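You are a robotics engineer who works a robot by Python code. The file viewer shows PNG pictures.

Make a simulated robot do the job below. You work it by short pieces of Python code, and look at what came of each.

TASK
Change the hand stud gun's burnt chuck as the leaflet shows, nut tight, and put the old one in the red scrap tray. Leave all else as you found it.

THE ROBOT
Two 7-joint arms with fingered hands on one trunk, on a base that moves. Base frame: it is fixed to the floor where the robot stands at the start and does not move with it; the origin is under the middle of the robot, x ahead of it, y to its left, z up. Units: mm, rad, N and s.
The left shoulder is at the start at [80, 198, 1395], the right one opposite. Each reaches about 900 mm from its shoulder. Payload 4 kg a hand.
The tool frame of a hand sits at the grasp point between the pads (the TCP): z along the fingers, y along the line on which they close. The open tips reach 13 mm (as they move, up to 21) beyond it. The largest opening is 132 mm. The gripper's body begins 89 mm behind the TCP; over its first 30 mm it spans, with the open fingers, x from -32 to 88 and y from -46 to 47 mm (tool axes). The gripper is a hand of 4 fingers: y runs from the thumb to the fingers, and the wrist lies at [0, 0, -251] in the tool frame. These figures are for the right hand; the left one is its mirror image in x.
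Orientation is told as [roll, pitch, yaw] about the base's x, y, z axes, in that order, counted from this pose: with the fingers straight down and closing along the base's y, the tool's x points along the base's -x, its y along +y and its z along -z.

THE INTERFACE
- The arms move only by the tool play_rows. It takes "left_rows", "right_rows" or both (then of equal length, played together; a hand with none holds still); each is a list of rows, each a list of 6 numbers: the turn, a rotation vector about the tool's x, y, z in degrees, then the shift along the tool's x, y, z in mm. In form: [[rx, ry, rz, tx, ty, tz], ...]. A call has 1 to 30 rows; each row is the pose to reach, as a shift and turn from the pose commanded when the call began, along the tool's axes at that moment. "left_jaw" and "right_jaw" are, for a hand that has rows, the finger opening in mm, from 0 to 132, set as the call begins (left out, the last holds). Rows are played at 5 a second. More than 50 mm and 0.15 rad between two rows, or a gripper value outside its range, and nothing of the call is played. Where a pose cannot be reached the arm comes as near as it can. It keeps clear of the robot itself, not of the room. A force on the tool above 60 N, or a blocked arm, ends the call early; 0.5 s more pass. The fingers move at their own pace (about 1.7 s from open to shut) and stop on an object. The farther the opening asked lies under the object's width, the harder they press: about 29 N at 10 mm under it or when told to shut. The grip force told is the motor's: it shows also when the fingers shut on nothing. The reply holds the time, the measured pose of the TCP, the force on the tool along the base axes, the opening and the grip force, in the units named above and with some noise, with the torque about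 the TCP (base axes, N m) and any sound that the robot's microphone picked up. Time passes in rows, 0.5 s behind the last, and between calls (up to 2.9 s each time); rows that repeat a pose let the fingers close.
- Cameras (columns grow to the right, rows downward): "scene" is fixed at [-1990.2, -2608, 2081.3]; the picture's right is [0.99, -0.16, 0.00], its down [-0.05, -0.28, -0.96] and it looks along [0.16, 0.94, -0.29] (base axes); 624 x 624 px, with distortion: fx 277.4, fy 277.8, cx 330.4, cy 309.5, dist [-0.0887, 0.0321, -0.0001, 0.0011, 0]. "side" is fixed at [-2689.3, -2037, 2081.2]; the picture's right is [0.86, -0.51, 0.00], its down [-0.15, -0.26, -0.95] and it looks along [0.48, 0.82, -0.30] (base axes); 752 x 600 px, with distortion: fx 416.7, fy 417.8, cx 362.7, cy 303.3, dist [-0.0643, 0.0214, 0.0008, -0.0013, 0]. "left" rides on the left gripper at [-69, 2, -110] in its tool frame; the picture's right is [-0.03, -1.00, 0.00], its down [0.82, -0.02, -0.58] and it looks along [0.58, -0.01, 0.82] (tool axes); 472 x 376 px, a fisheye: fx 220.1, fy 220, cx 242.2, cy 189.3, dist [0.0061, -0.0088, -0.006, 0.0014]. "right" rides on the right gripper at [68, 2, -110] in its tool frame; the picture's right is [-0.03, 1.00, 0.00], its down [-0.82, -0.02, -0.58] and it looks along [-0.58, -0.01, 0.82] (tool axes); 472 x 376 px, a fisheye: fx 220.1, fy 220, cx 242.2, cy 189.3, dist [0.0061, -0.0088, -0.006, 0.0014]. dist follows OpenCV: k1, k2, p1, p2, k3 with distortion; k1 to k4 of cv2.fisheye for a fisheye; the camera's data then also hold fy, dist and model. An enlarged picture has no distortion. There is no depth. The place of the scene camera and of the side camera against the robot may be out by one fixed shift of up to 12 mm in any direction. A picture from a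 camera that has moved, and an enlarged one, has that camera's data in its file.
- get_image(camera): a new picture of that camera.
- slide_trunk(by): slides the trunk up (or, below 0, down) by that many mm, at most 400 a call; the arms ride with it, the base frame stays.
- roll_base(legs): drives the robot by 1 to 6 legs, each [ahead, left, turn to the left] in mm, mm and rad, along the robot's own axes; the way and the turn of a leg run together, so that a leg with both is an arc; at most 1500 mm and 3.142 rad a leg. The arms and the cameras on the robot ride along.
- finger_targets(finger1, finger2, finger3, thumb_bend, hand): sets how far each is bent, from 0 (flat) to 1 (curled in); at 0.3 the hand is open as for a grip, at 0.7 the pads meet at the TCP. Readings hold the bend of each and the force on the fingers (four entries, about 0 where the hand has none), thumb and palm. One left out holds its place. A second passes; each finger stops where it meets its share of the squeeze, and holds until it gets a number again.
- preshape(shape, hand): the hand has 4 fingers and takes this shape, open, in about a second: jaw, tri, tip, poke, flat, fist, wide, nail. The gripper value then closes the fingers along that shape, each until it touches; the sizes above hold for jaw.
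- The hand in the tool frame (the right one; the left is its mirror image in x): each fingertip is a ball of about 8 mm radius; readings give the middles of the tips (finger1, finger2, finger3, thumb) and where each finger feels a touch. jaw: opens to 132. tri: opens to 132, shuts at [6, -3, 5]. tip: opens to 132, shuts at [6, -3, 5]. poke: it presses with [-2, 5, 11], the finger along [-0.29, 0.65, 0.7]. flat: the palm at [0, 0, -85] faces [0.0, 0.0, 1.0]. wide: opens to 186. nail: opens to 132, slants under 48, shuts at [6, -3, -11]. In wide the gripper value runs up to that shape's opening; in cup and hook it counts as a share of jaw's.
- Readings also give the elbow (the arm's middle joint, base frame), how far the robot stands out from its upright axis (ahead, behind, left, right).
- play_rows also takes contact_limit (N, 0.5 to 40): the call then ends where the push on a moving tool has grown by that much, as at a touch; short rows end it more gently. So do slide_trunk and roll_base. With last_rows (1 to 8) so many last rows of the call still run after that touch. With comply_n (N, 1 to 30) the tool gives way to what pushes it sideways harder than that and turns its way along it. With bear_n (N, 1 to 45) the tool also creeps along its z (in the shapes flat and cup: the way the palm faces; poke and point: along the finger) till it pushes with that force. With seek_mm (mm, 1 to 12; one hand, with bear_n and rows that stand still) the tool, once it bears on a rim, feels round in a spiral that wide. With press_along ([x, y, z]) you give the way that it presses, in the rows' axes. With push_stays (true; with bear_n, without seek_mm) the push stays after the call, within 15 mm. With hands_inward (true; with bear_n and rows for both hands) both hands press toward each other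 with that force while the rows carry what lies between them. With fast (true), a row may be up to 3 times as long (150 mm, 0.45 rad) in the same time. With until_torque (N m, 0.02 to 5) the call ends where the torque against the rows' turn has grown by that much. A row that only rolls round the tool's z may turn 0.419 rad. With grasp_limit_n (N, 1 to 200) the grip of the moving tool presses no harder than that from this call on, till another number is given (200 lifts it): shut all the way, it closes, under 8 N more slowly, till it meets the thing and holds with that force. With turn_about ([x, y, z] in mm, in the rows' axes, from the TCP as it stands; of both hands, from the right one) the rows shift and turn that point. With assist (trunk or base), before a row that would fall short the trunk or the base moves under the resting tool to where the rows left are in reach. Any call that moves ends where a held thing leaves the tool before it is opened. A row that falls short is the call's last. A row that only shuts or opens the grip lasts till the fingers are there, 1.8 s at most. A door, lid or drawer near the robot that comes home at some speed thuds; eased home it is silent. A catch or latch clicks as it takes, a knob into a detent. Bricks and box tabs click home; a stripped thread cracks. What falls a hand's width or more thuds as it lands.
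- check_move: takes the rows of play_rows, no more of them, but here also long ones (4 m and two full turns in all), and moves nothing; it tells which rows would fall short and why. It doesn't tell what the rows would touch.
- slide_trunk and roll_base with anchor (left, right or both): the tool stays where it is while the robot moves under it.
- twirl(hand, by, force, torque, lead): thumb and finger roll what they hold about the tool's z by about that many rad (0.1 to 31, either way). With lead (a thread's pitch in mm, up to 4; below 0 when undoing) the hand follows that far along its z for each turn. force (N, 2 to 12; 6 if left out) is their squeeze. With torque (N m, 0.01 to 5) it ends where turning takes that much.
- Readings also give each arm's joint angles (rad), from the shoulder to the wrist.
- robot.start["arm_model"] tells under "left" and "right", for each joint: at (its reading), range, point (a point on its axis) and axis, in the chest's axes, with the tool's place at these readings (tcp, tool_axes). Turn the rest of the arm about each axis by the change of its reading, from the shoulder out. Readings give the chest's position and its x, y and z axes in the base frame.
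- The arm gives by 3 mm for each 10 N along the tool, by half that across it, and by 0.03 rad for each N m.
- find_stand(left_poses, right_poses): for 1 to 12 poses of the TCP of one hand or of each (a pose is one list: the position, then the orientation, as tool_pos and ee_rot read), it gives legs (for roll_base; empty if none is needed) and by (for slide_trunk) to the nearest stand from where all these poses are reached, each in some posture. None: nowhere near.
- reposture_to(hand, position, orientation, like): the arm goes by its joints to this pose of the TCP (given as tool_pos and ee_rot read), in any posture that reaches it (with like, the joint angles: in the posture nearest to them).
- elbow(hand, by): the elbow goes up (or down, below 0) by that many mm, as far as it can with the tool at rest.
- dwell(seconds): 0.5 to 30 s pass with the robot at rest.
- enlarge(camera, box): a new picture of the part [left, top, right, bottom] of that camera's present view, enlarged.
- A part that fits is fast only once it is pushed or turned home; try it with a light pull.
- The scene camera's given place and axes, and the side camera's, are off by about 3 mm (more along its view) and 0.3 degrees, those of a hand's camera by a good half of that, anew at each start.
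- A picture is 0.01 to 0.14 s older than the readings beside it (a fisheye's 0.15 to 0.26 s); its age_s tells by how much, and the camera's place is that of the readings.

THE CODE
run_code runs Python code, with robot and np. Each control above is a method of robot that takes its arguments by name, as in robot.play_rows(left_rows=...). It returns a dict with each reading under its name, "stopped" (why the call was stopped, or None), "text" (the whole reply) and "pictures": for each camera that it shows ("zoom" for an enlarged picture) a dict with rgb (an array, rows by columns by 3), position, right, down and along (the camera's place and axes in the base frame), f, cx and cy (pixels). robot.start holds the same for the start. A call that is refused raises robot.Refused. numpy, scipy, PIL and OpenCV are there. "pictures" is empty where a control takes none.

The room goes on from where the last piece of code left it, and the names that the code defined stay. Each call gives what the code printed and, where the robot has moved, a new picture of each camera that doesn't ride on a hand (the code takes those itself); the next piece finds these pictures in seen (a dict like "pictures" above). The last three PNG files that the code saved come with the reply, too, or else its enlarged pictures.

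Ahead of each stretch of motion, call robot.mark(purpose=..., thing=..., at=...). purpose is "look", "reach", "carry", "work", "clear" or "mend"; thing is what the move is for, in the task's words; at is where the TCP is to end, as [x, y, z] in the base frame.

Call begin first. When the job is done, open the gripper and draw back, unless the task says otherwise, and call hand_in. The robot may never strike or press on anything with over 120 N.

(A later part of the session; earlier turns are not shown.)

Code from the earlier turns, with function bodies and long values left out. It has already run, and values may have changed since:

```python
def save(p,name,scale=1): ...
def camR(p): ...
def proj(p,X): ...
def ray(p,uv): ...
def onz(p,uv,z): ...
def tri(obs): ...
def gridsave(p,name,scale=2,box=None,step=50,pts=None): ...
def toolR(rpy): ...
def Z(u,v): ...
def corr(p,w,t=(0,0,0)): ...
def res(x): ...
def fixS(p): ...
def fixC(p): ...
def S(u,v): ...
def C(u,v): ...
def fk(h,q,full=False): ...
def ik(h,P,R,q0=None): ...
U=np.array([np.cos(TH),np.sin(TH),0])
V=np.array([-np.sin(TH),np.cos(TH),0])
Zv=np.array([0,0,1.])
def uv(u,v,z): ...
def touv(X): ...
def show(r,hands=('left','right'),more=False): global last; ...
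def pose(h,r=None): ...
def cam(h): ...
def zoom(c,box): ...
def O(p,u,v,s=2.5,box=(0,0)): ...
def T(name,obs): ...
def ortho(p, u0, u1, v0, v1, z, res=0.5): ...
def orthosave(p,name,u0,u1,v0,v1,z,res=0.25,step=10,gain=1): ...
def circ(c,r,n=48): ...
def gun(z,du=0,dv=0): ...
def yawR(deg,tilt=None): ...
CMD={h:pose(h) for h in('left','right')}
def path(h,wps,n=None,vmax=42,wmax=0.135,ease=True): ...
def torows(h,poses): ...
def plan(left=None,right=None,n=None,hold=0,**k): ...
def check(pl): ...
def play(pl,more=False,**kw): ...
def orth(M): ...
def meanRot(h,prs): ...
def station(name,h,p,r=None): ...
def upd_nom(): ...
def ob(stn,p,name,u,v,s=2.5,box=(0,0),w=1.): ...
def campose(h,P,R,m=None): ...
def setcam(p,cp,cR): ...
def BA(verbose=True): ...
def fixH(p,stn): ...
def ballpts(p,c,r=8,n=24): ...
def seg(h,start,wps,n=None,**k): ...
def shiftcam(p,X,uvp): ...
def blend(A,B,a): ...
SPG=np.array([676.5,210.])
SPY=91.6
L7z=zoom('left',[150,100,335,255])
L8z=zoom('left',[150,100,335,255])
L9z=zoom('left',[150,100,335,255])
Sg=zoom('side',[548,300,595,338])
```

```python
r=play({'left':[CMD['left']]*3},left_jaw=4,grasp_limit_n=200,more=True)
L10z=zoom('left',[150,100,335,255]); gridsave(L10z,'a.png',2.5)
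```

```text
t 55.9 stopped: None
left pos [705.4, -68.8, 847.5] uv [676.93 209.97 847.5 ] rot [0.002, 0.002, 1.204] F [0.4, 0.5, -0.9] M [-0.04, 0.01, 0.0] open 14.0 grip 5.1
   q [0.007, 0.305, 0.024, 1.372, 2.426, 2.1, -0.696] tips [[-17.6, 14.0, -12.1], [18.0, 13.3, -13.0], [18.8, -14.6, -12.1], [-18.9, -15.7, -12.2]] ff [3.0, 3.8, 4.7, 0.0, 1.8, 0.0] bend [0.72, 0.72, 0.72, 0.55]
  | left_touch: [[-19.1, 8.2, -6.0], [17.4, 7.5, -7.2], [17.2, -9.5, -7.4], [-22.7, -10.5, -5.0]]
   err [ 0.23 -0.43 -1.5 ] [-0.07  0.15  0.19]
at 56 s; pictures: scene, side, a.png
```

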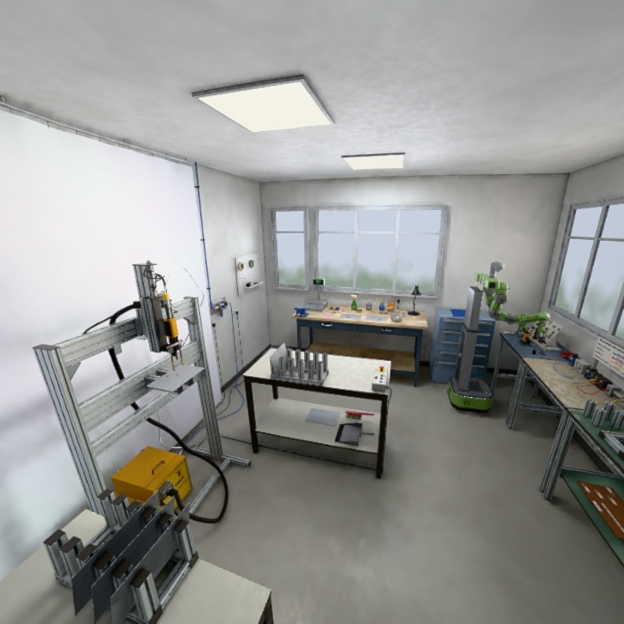

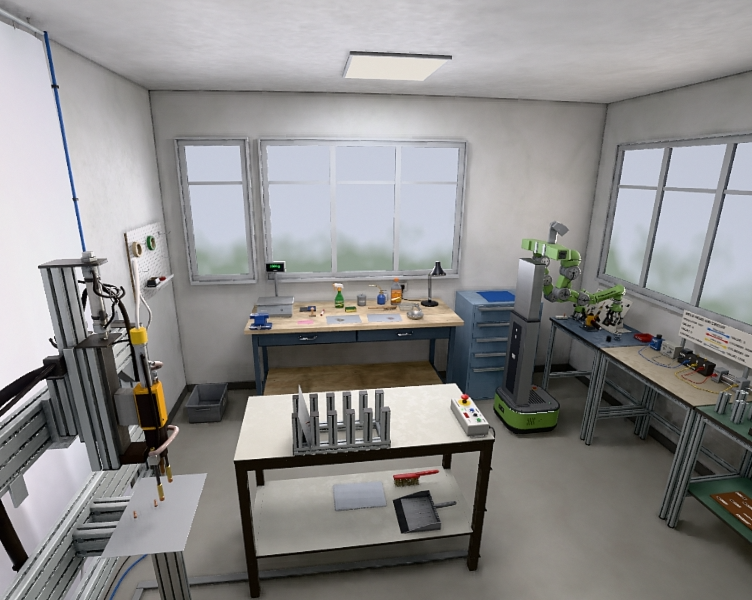

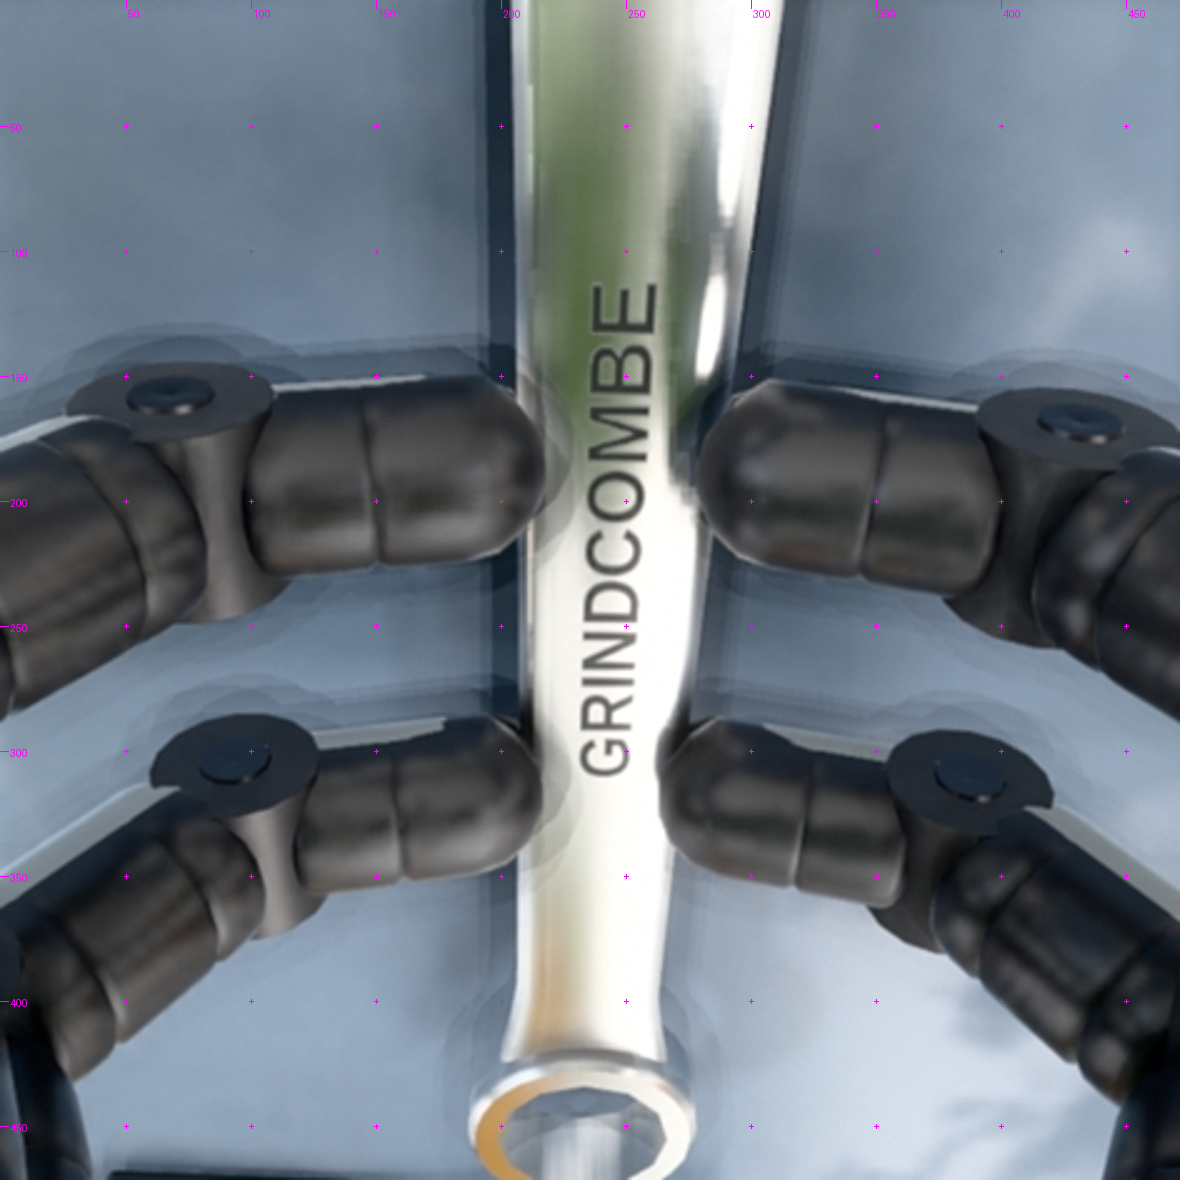

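```python
eL=U*0.989-V*0.148; eL/=np.linalg.norm(eL); eS=np.cross(Zv,eL)
RAMP=yawR(81.5,eL*np.radians(7.5))
edge=uv(548.2,292.1,863.4)
P_ramp=edge-RAMP@np.array([-80,0,-2.4])
print(touv(P_ramp),touv(P_ramp+RAMP@np.array([90,0,-2.4])))
CMD['left']=(uv(676.9,210.1,848.0),CMD['left'][1])
pl=plan(left=[(uv(676.9,210.1,875),yawR(91,eL*np.radians(2))),(uv(650,210.5,902),yawR(89,eL*np.radians(6))),(uv(565,212.5,902),yawR(83,eL*np.radians(7.5))),(P_ramp+Zv*28,RAMP),(P_ramp+Zv*8,RAMP)],vmax=20)
check(pl)
```

```text
[536.52 213.97 850.58] [523.29 125.41 841.21]
13 rows: every row is in reach
left fingertips at the last pose, as now bent (base frame): [[574.0, 11.0, 873.0], [556.0, -20.0, 868.0], [580.0, -34.0, 868.0], [599.0, -4.0, 873.0]]
at 56 s; pictures: scene, side
```

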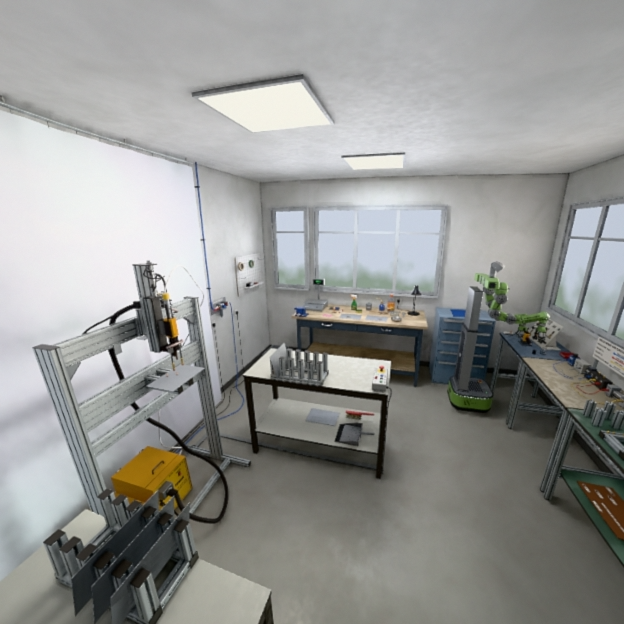

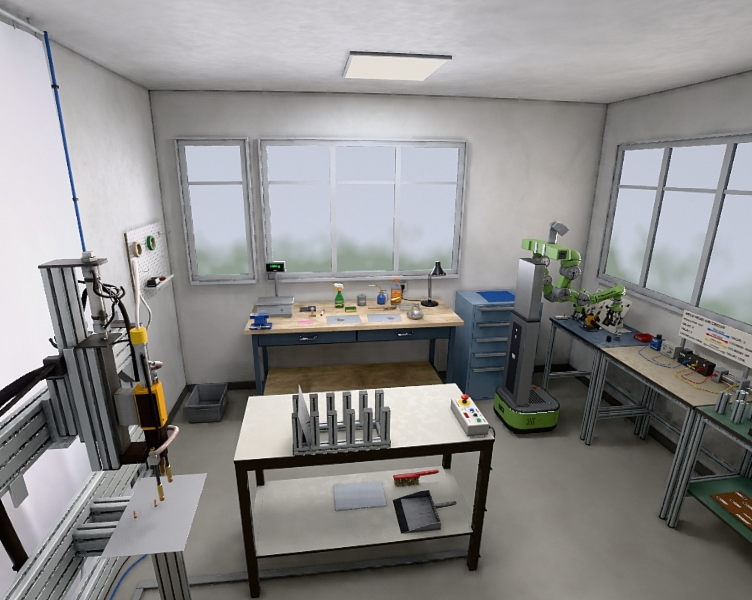

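```python
robot.mark(purpose='carry',thing='spanner',at=list(P_ramp))
r=play(pl,more=True)
L11=cam('left'); gridsave(L11,'a.png',2)
Sg=zoom('side',[545,300,592,338]); gridsave(Sg,'b.png',1.5)
Cg=zoom('scene',[492,320,531,359]); gridsave(Cg,'c.png',1.5)
```

```text
t 59.0 stopped: None
left pos [576.3, -11.5, 859.7] uv [535.71 212.76 859.7 ] rot [0.002, -0.127, 1.033] F [0.5, -0.6, -2.9] M [-0.01, 0.05, -0.01] open 14.0 grip 4.8
   q [-0.082, -0.195, 0.162, 1.85, 2.187, 2.272, -0.915] tips [[-18.5, 12.7, -10.5], [18.0, 13.3, -13.0], [17.6, -13.7, -12.9], [-18.9, -15.7, -12.2]] ff [2.5, 3.1, 4.1, 0.0, 1.8, 0.1] bend [0.72, 0.72, 0.72, 0.55]
  | left_touch: [[-20.8, 7.7, -5.6], [17.3, 8.1, -6.5], [15.8, -8.7, -6.8], [-21.2, -11.2, -5.2]]
   err [-0.81 -1.21  1.12] [-0.13  0.21  0.51]
at 59 s; pictures: scene, side, a.png, b.png, c.png
```

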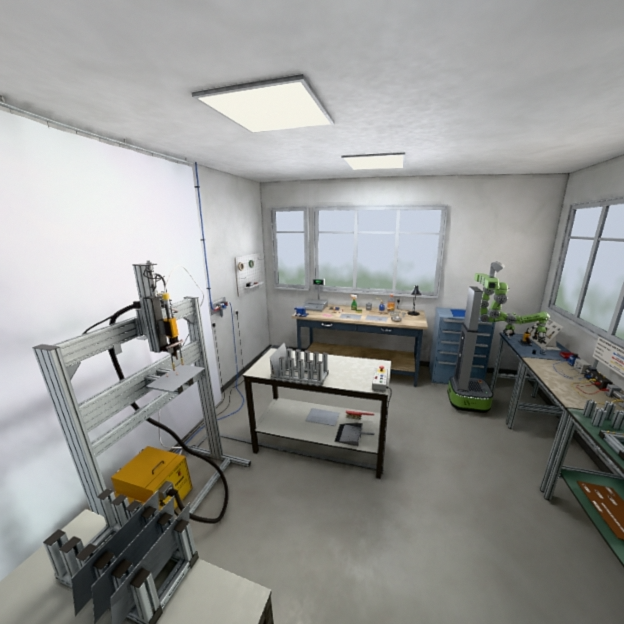

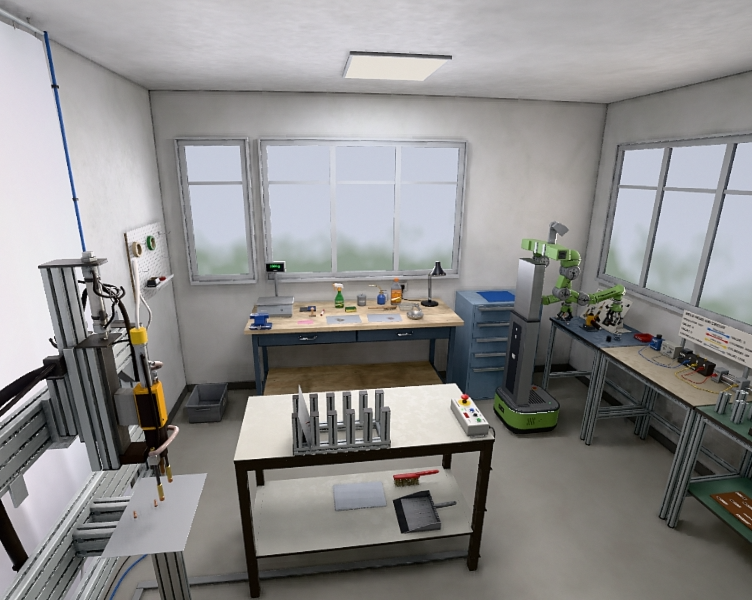

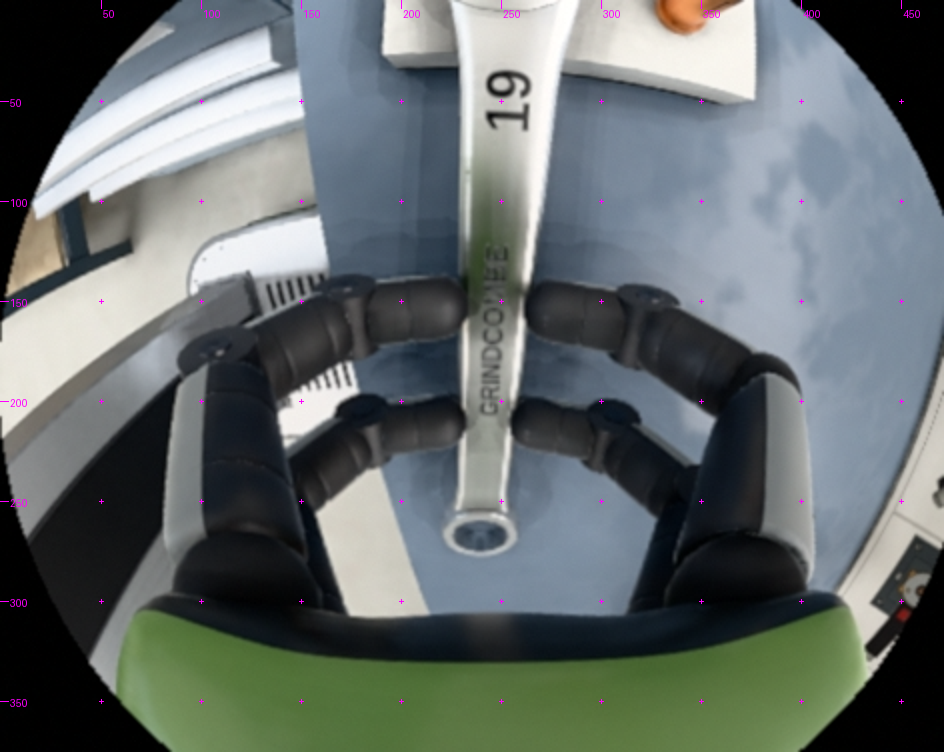

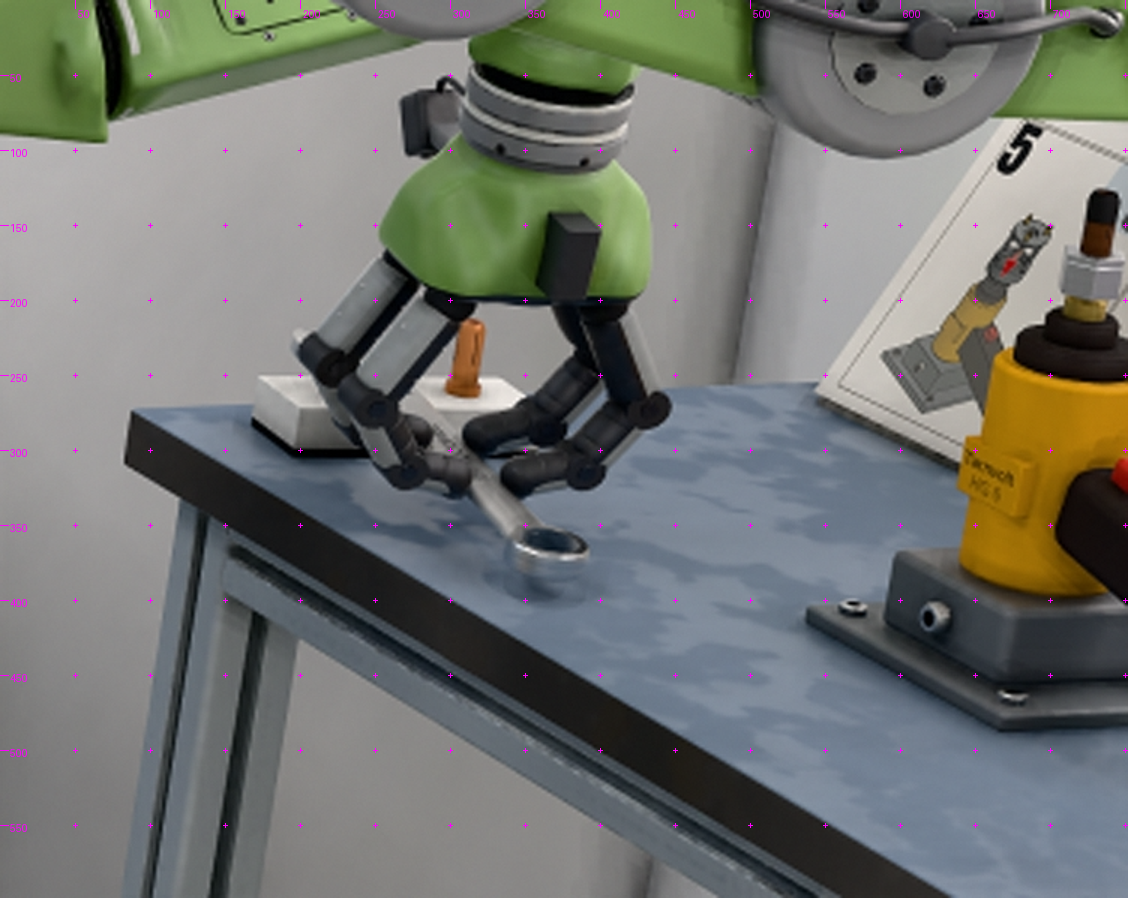

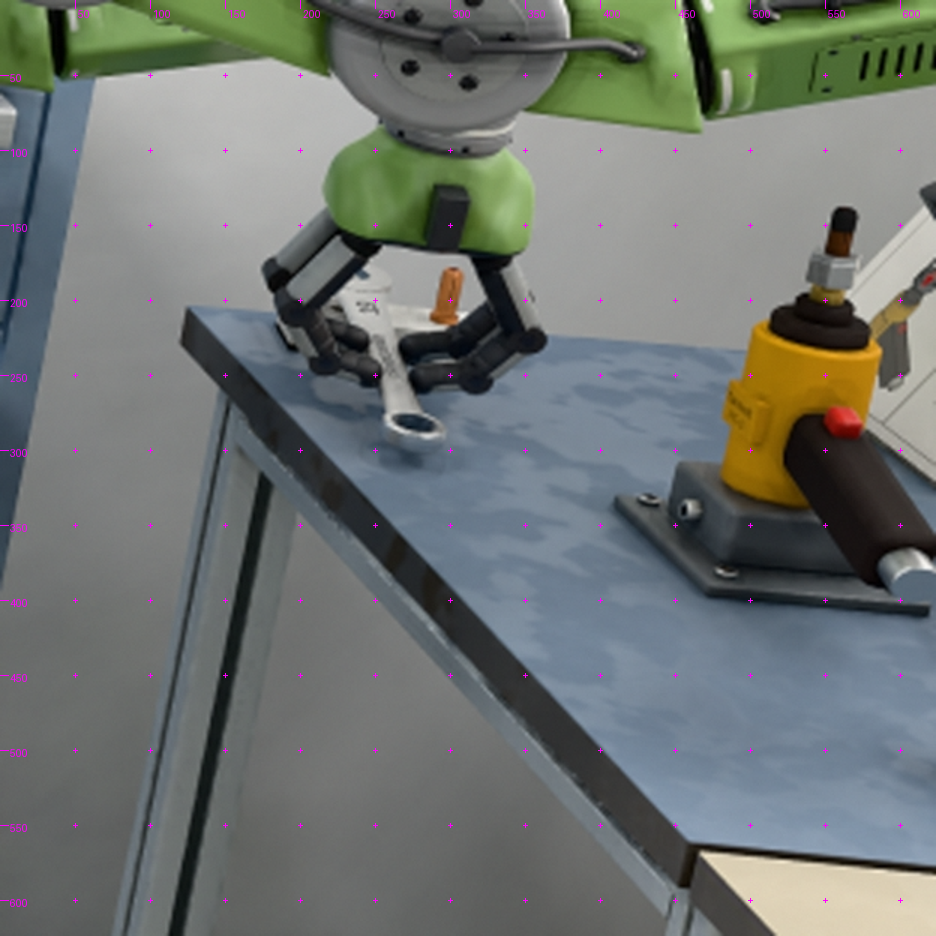

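```python
r=play(plan(left=[(P_ramp-Zv*2.0,RAMP)],n=7,ease=False),contact_limit=1.5,more=True)
L12z=zoom('left',[150,100,335,290]); gridsave(L12z,'a.png',2.5)
Sg=zoom('side',[545,300,592,338]); gridsave(Sg,'b.png',1.5)
```

```text
t 61.2 stopped: stopped in row 7 (left hand): the force on the tool changed by as much as was asked; the commanded pose now lies on the row's line, as far along as the tool got
left pos [577.6, -10.1, 849.3] uv [536.37 214.55 849.3 ] rot [0.002, -0.127, 1.033] F [-0.1, 0.0, -0.8] M [-0.01, 0.0, 0.0] open 14.1 grip 4.7
   q [-0.082, -0.187, 0.141, 1.833, 2.22, 2.222, -0.878] tips [[-18.5, 12.7, -10.5], [18.0, 13.3, -13.0], [17.6, -13.7, -12.9], [-18.9, -15.7, -12.2]] ff [2.8, 3.6, 4.3, 0.0, 1.9, 0.1] bend [0.72, 0.72, 0.72, 0.55]
  | left_touch: [[-20.4, 8.0, -5.4], [18.5, 7.3, -8.0], [15.8, -8.9, -7.1], [-22.5, -9.9, -4.6]]
at 61 s; pictures: scene, side, a.png, b.png
```

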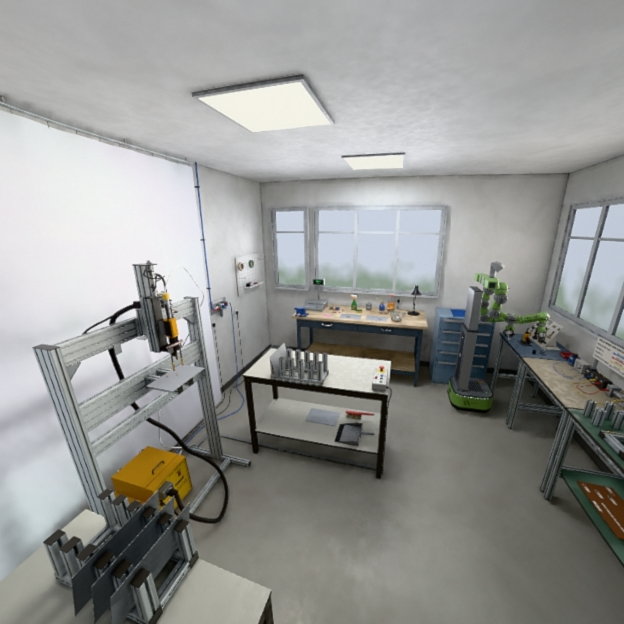

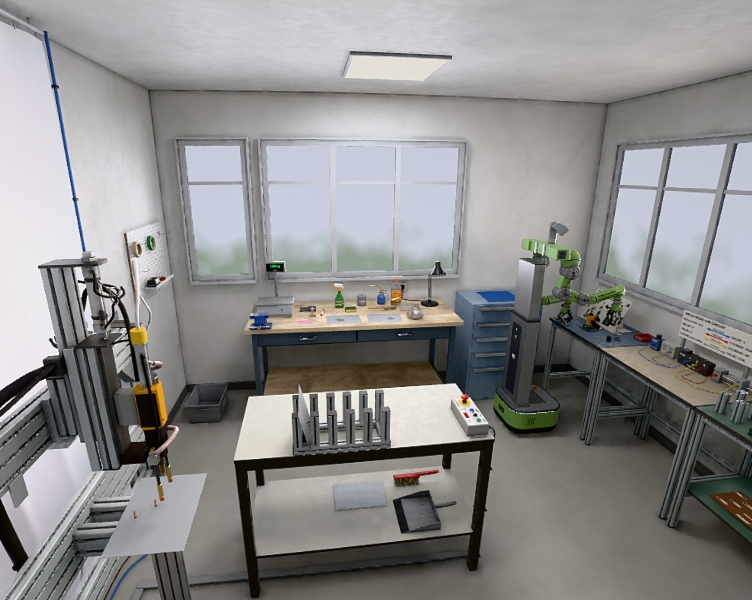

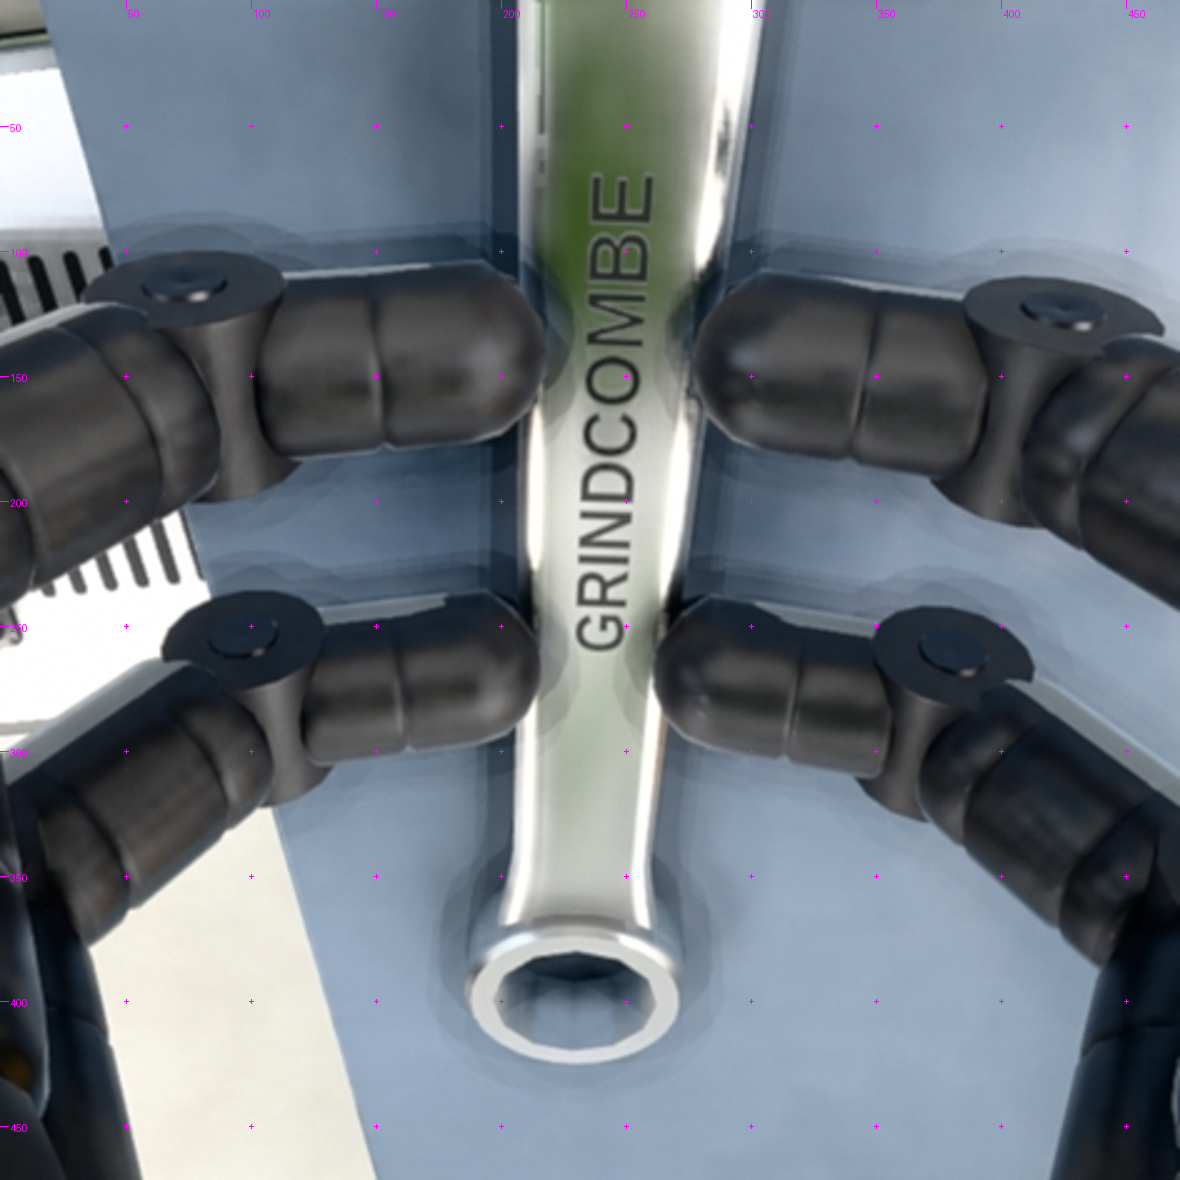

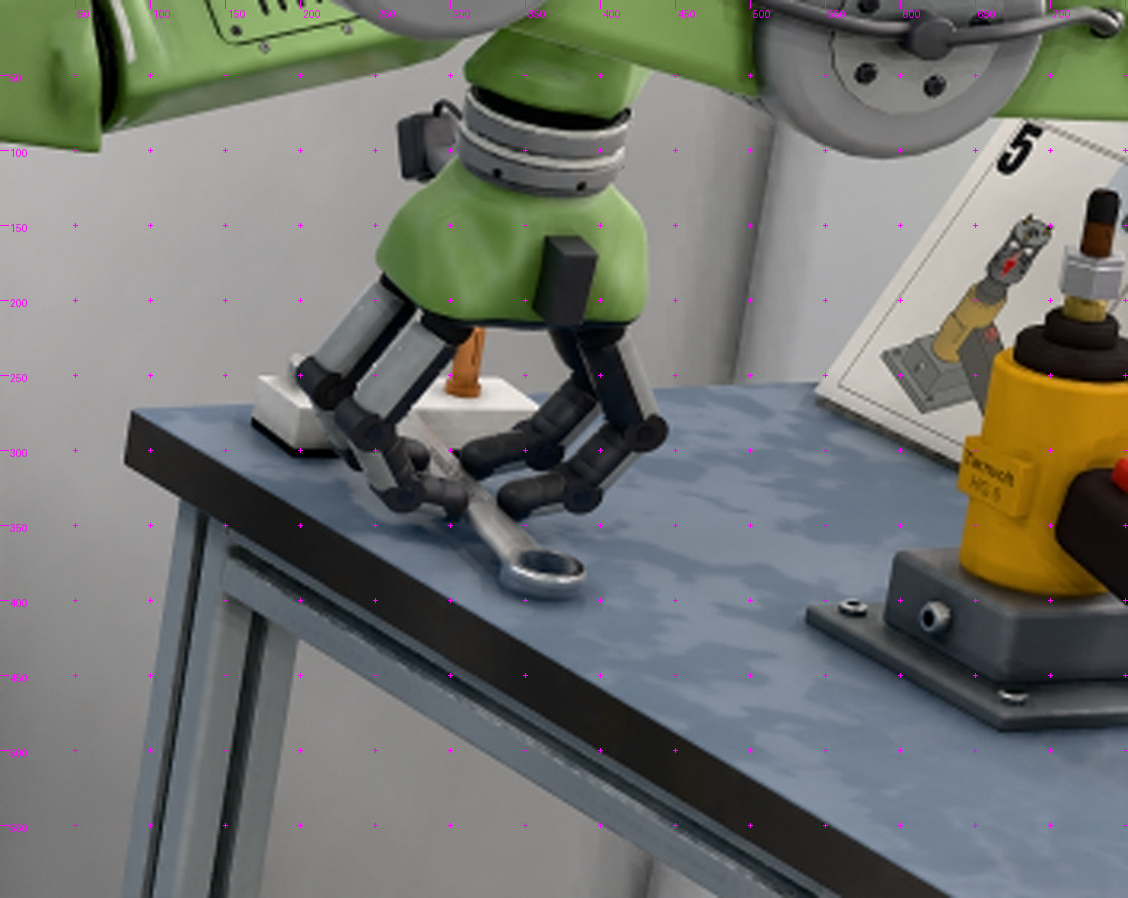

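```python
Rr=blend((0,RAMP),(0,pose('left')[1]),0.8)[1]
CMD['left']=(uv(536.0,213.8,849.3),Rr)
robot.mark(purpose='reach',thing='spanner',at=list(CMD['left'][0]-Zv*7))
r=play({'left':[CMD['left']]},left_jaw=27,more=True)
L13z=zoom('left',[150,100,335,290]); gridsave(L13z,'a.png',2.5)
Sg=zoom('side',[545,300,592,338]); gridsave(Sg,'b.png',1.5)
L13w=zoom('left',[20,0,460,120]); gridsave(L13w,'c.png',2.5)
```

```text
t 62.6 stopped: None
left pos [576.3, -10.0, 849.8] uv [535.13 214.14 849.8 ] rot [0.002, -0.129, 1.025] F [-0.2, -0.6, -1.0] M [-0.01, -0.01, -0.01] open 25.9 grip 0.0
   q [-0.079, -0.188, 0.141, 1.833, 2.224, 2.218, -0.887] tips [[-18.0, 21.8, -11.6], [18.3, 20.7, -10.2], [18.6, -21.2, -11.1], [-18.3, -20.5, -11.2]] ff [0.0, 0.1, 0.0, 0.0, 0.1, 0.0] bend [0.67, 0.67, 0.67, 0.51]
   err [-0.87  0.34  0.5 ] [ 0.07 -0.02 -0.36]
at 63 s; pictures: scene, side, a.png, b.png, c.png
```

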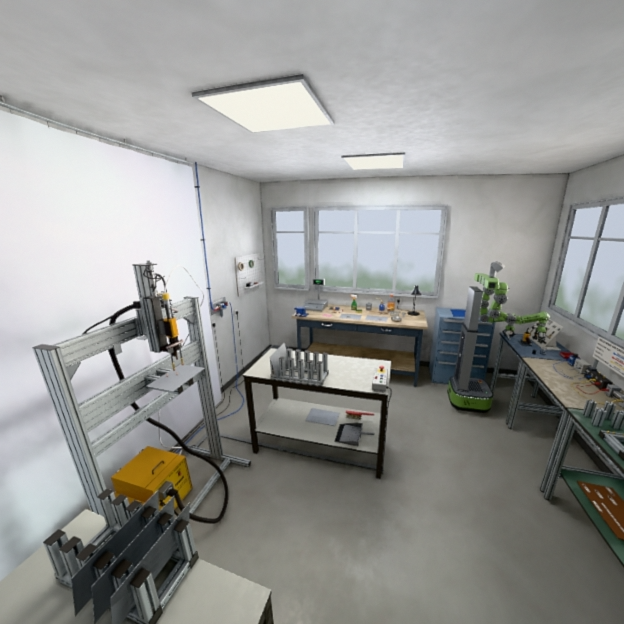

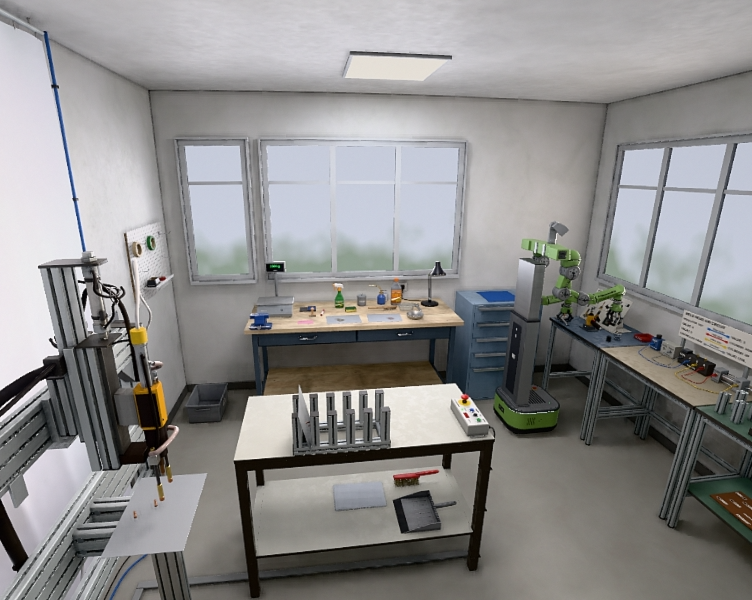

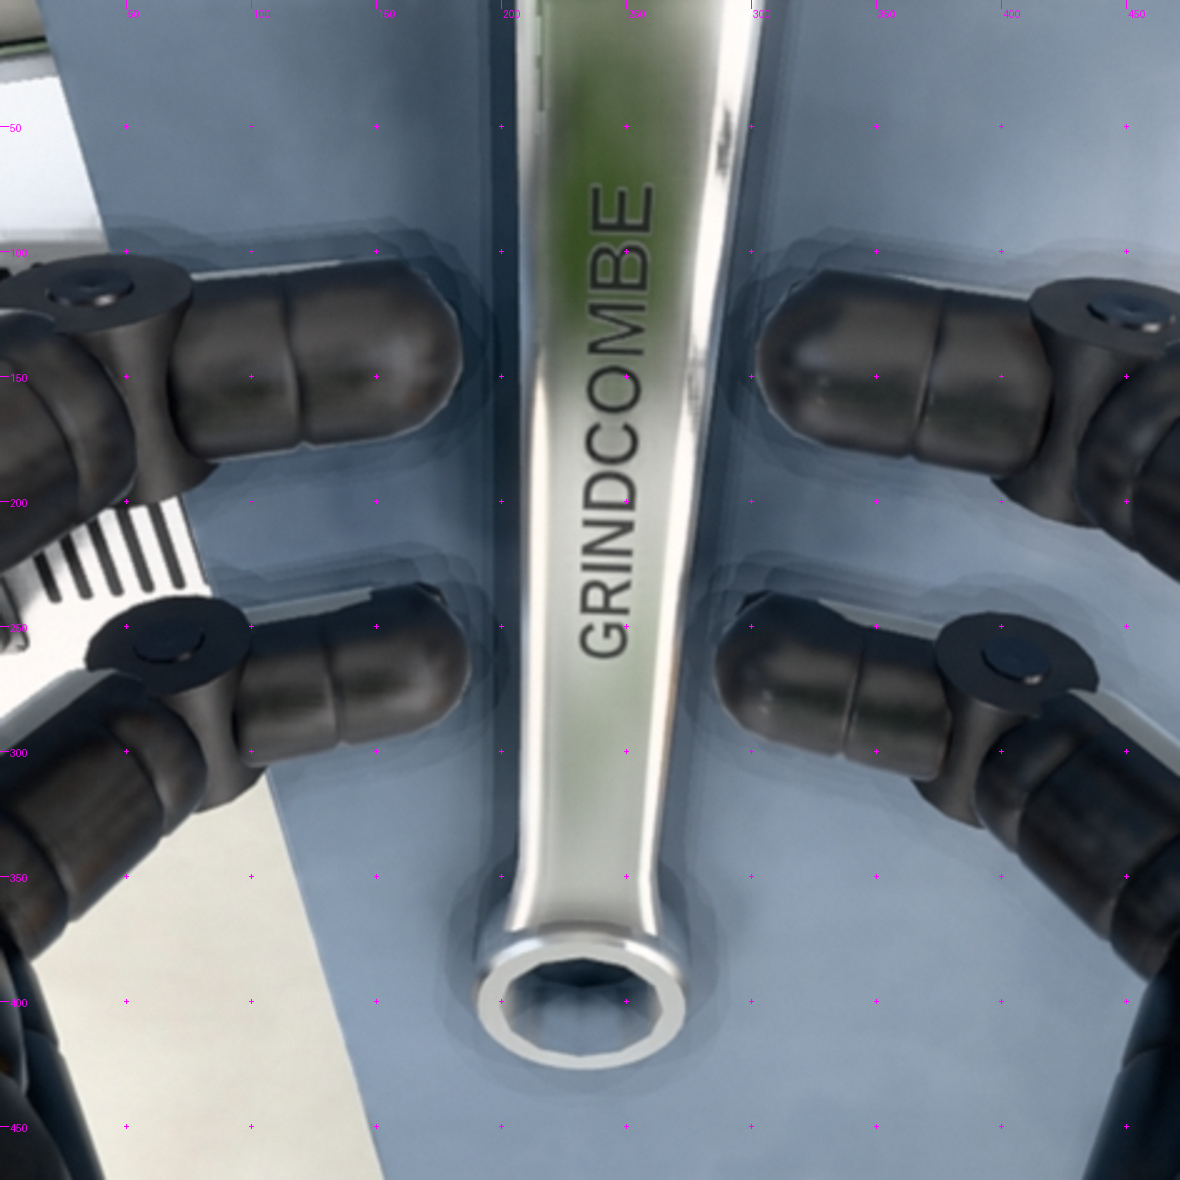

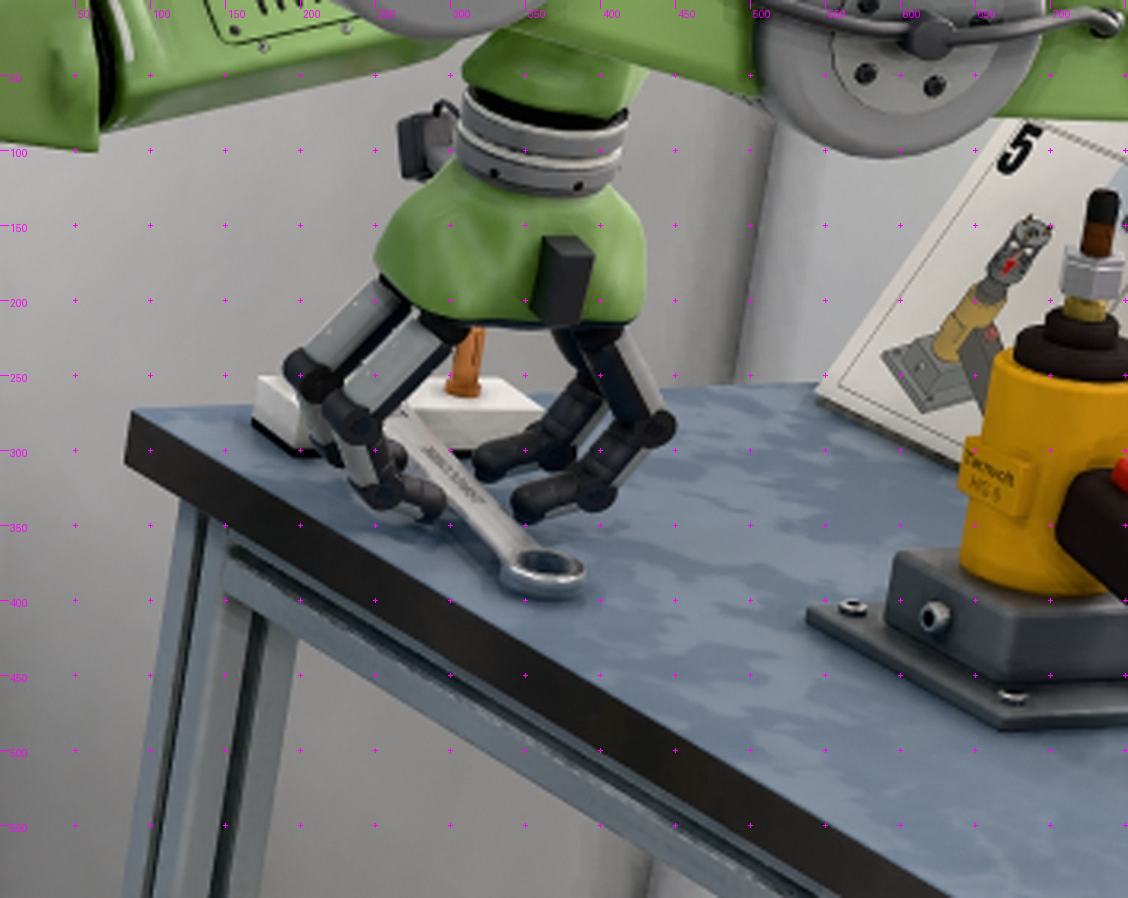

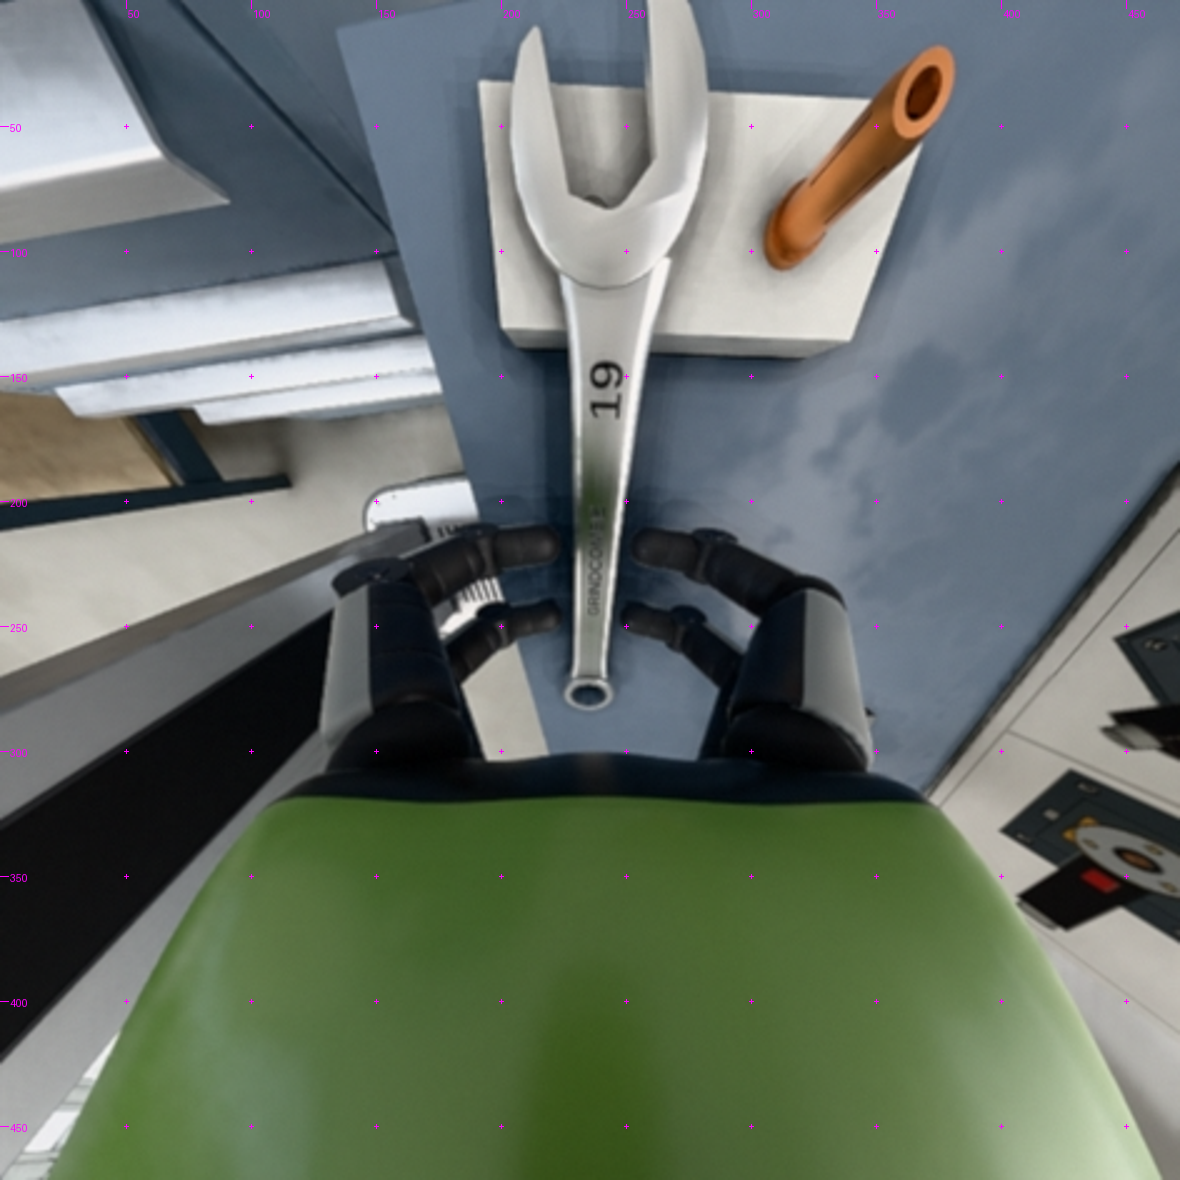

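```python
CMD['left']=(uv(535.6,214.0,849.5),blend(CMD['left'],pose('left'),0.8)[1])
P,R=CMD['left']; tgt=(P+R@np.array([-8,0,7.0]),R)
r=play(plan(left=[tgt],n=3),more=True)
r=play({'left':[CMD['left']]},left_jaw=0,more=True)
sp_ramp=CMD['left']
L14z=zoom('left',[150,100,335,290]); gridsave(L14z,'a.png',2.5)
Sg=zoom('side',[545,300,592,338]); gridsave(Sg,'b.png',1.5)
```

```text
t 63.7 stopped: None
left pos [580.3, -2.8, 842.5] uv [536.03 222.33 842.5 ] rot [0.004, -0.127, 1.023] F [-0.3, -0.3, 0.4] M [-0.01, -0.01, -0.02] open 26.0 grip 0.1
   q [-0.052, -0.182, 0.131, 1.819, 2.246, 2.183, -0.888] tips [[-18.0, 21.8, -11.6], [18.3, 20.7, -10.2], [18.6, -21.2, -11.1], [-18.3, -20.5, -11.2]] ff [0.0, 0.1, 0.0, 0.0, 0.0, 0.0] bend [0.67, 0.67, 0.67, 0.52]
   err [-0.85 -0.41 -1.09] [-0.02  0.15 -0.17]
t 65.2 stopped: None
left pos [580.1, -2.7, 842.0] uv [535.8  222.34 842.  ] rot [0.004, -0.127, 1.023] F [0.2, 0.0, -0.8] M [-0.02, 0.0, 0.0] open 2.5 grip 0.1
   q [-0.052, -0.182, 0.129, 1.817, 2.248, 2.18, -0.888] tips [[-17.8, 4.4, -13.1], [17.8, 5.1, -13.6], [17.8, -6.2, -12.1], [-17.9, -8.8, -11.9]] ff [0.0, 0.0, 0.0, 0.0, 2.2, 0.1] bend [0.77, 0.76, 0.76, 0.89]
  | left_touch: [-, -, -, [-18.7, -8.9, -17.1]]
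   err [-1.07 -0.4  -1.59] [-0.02  0.15 -0.17]
at 65 s; pictures: scene, side, a.png, b.png
```

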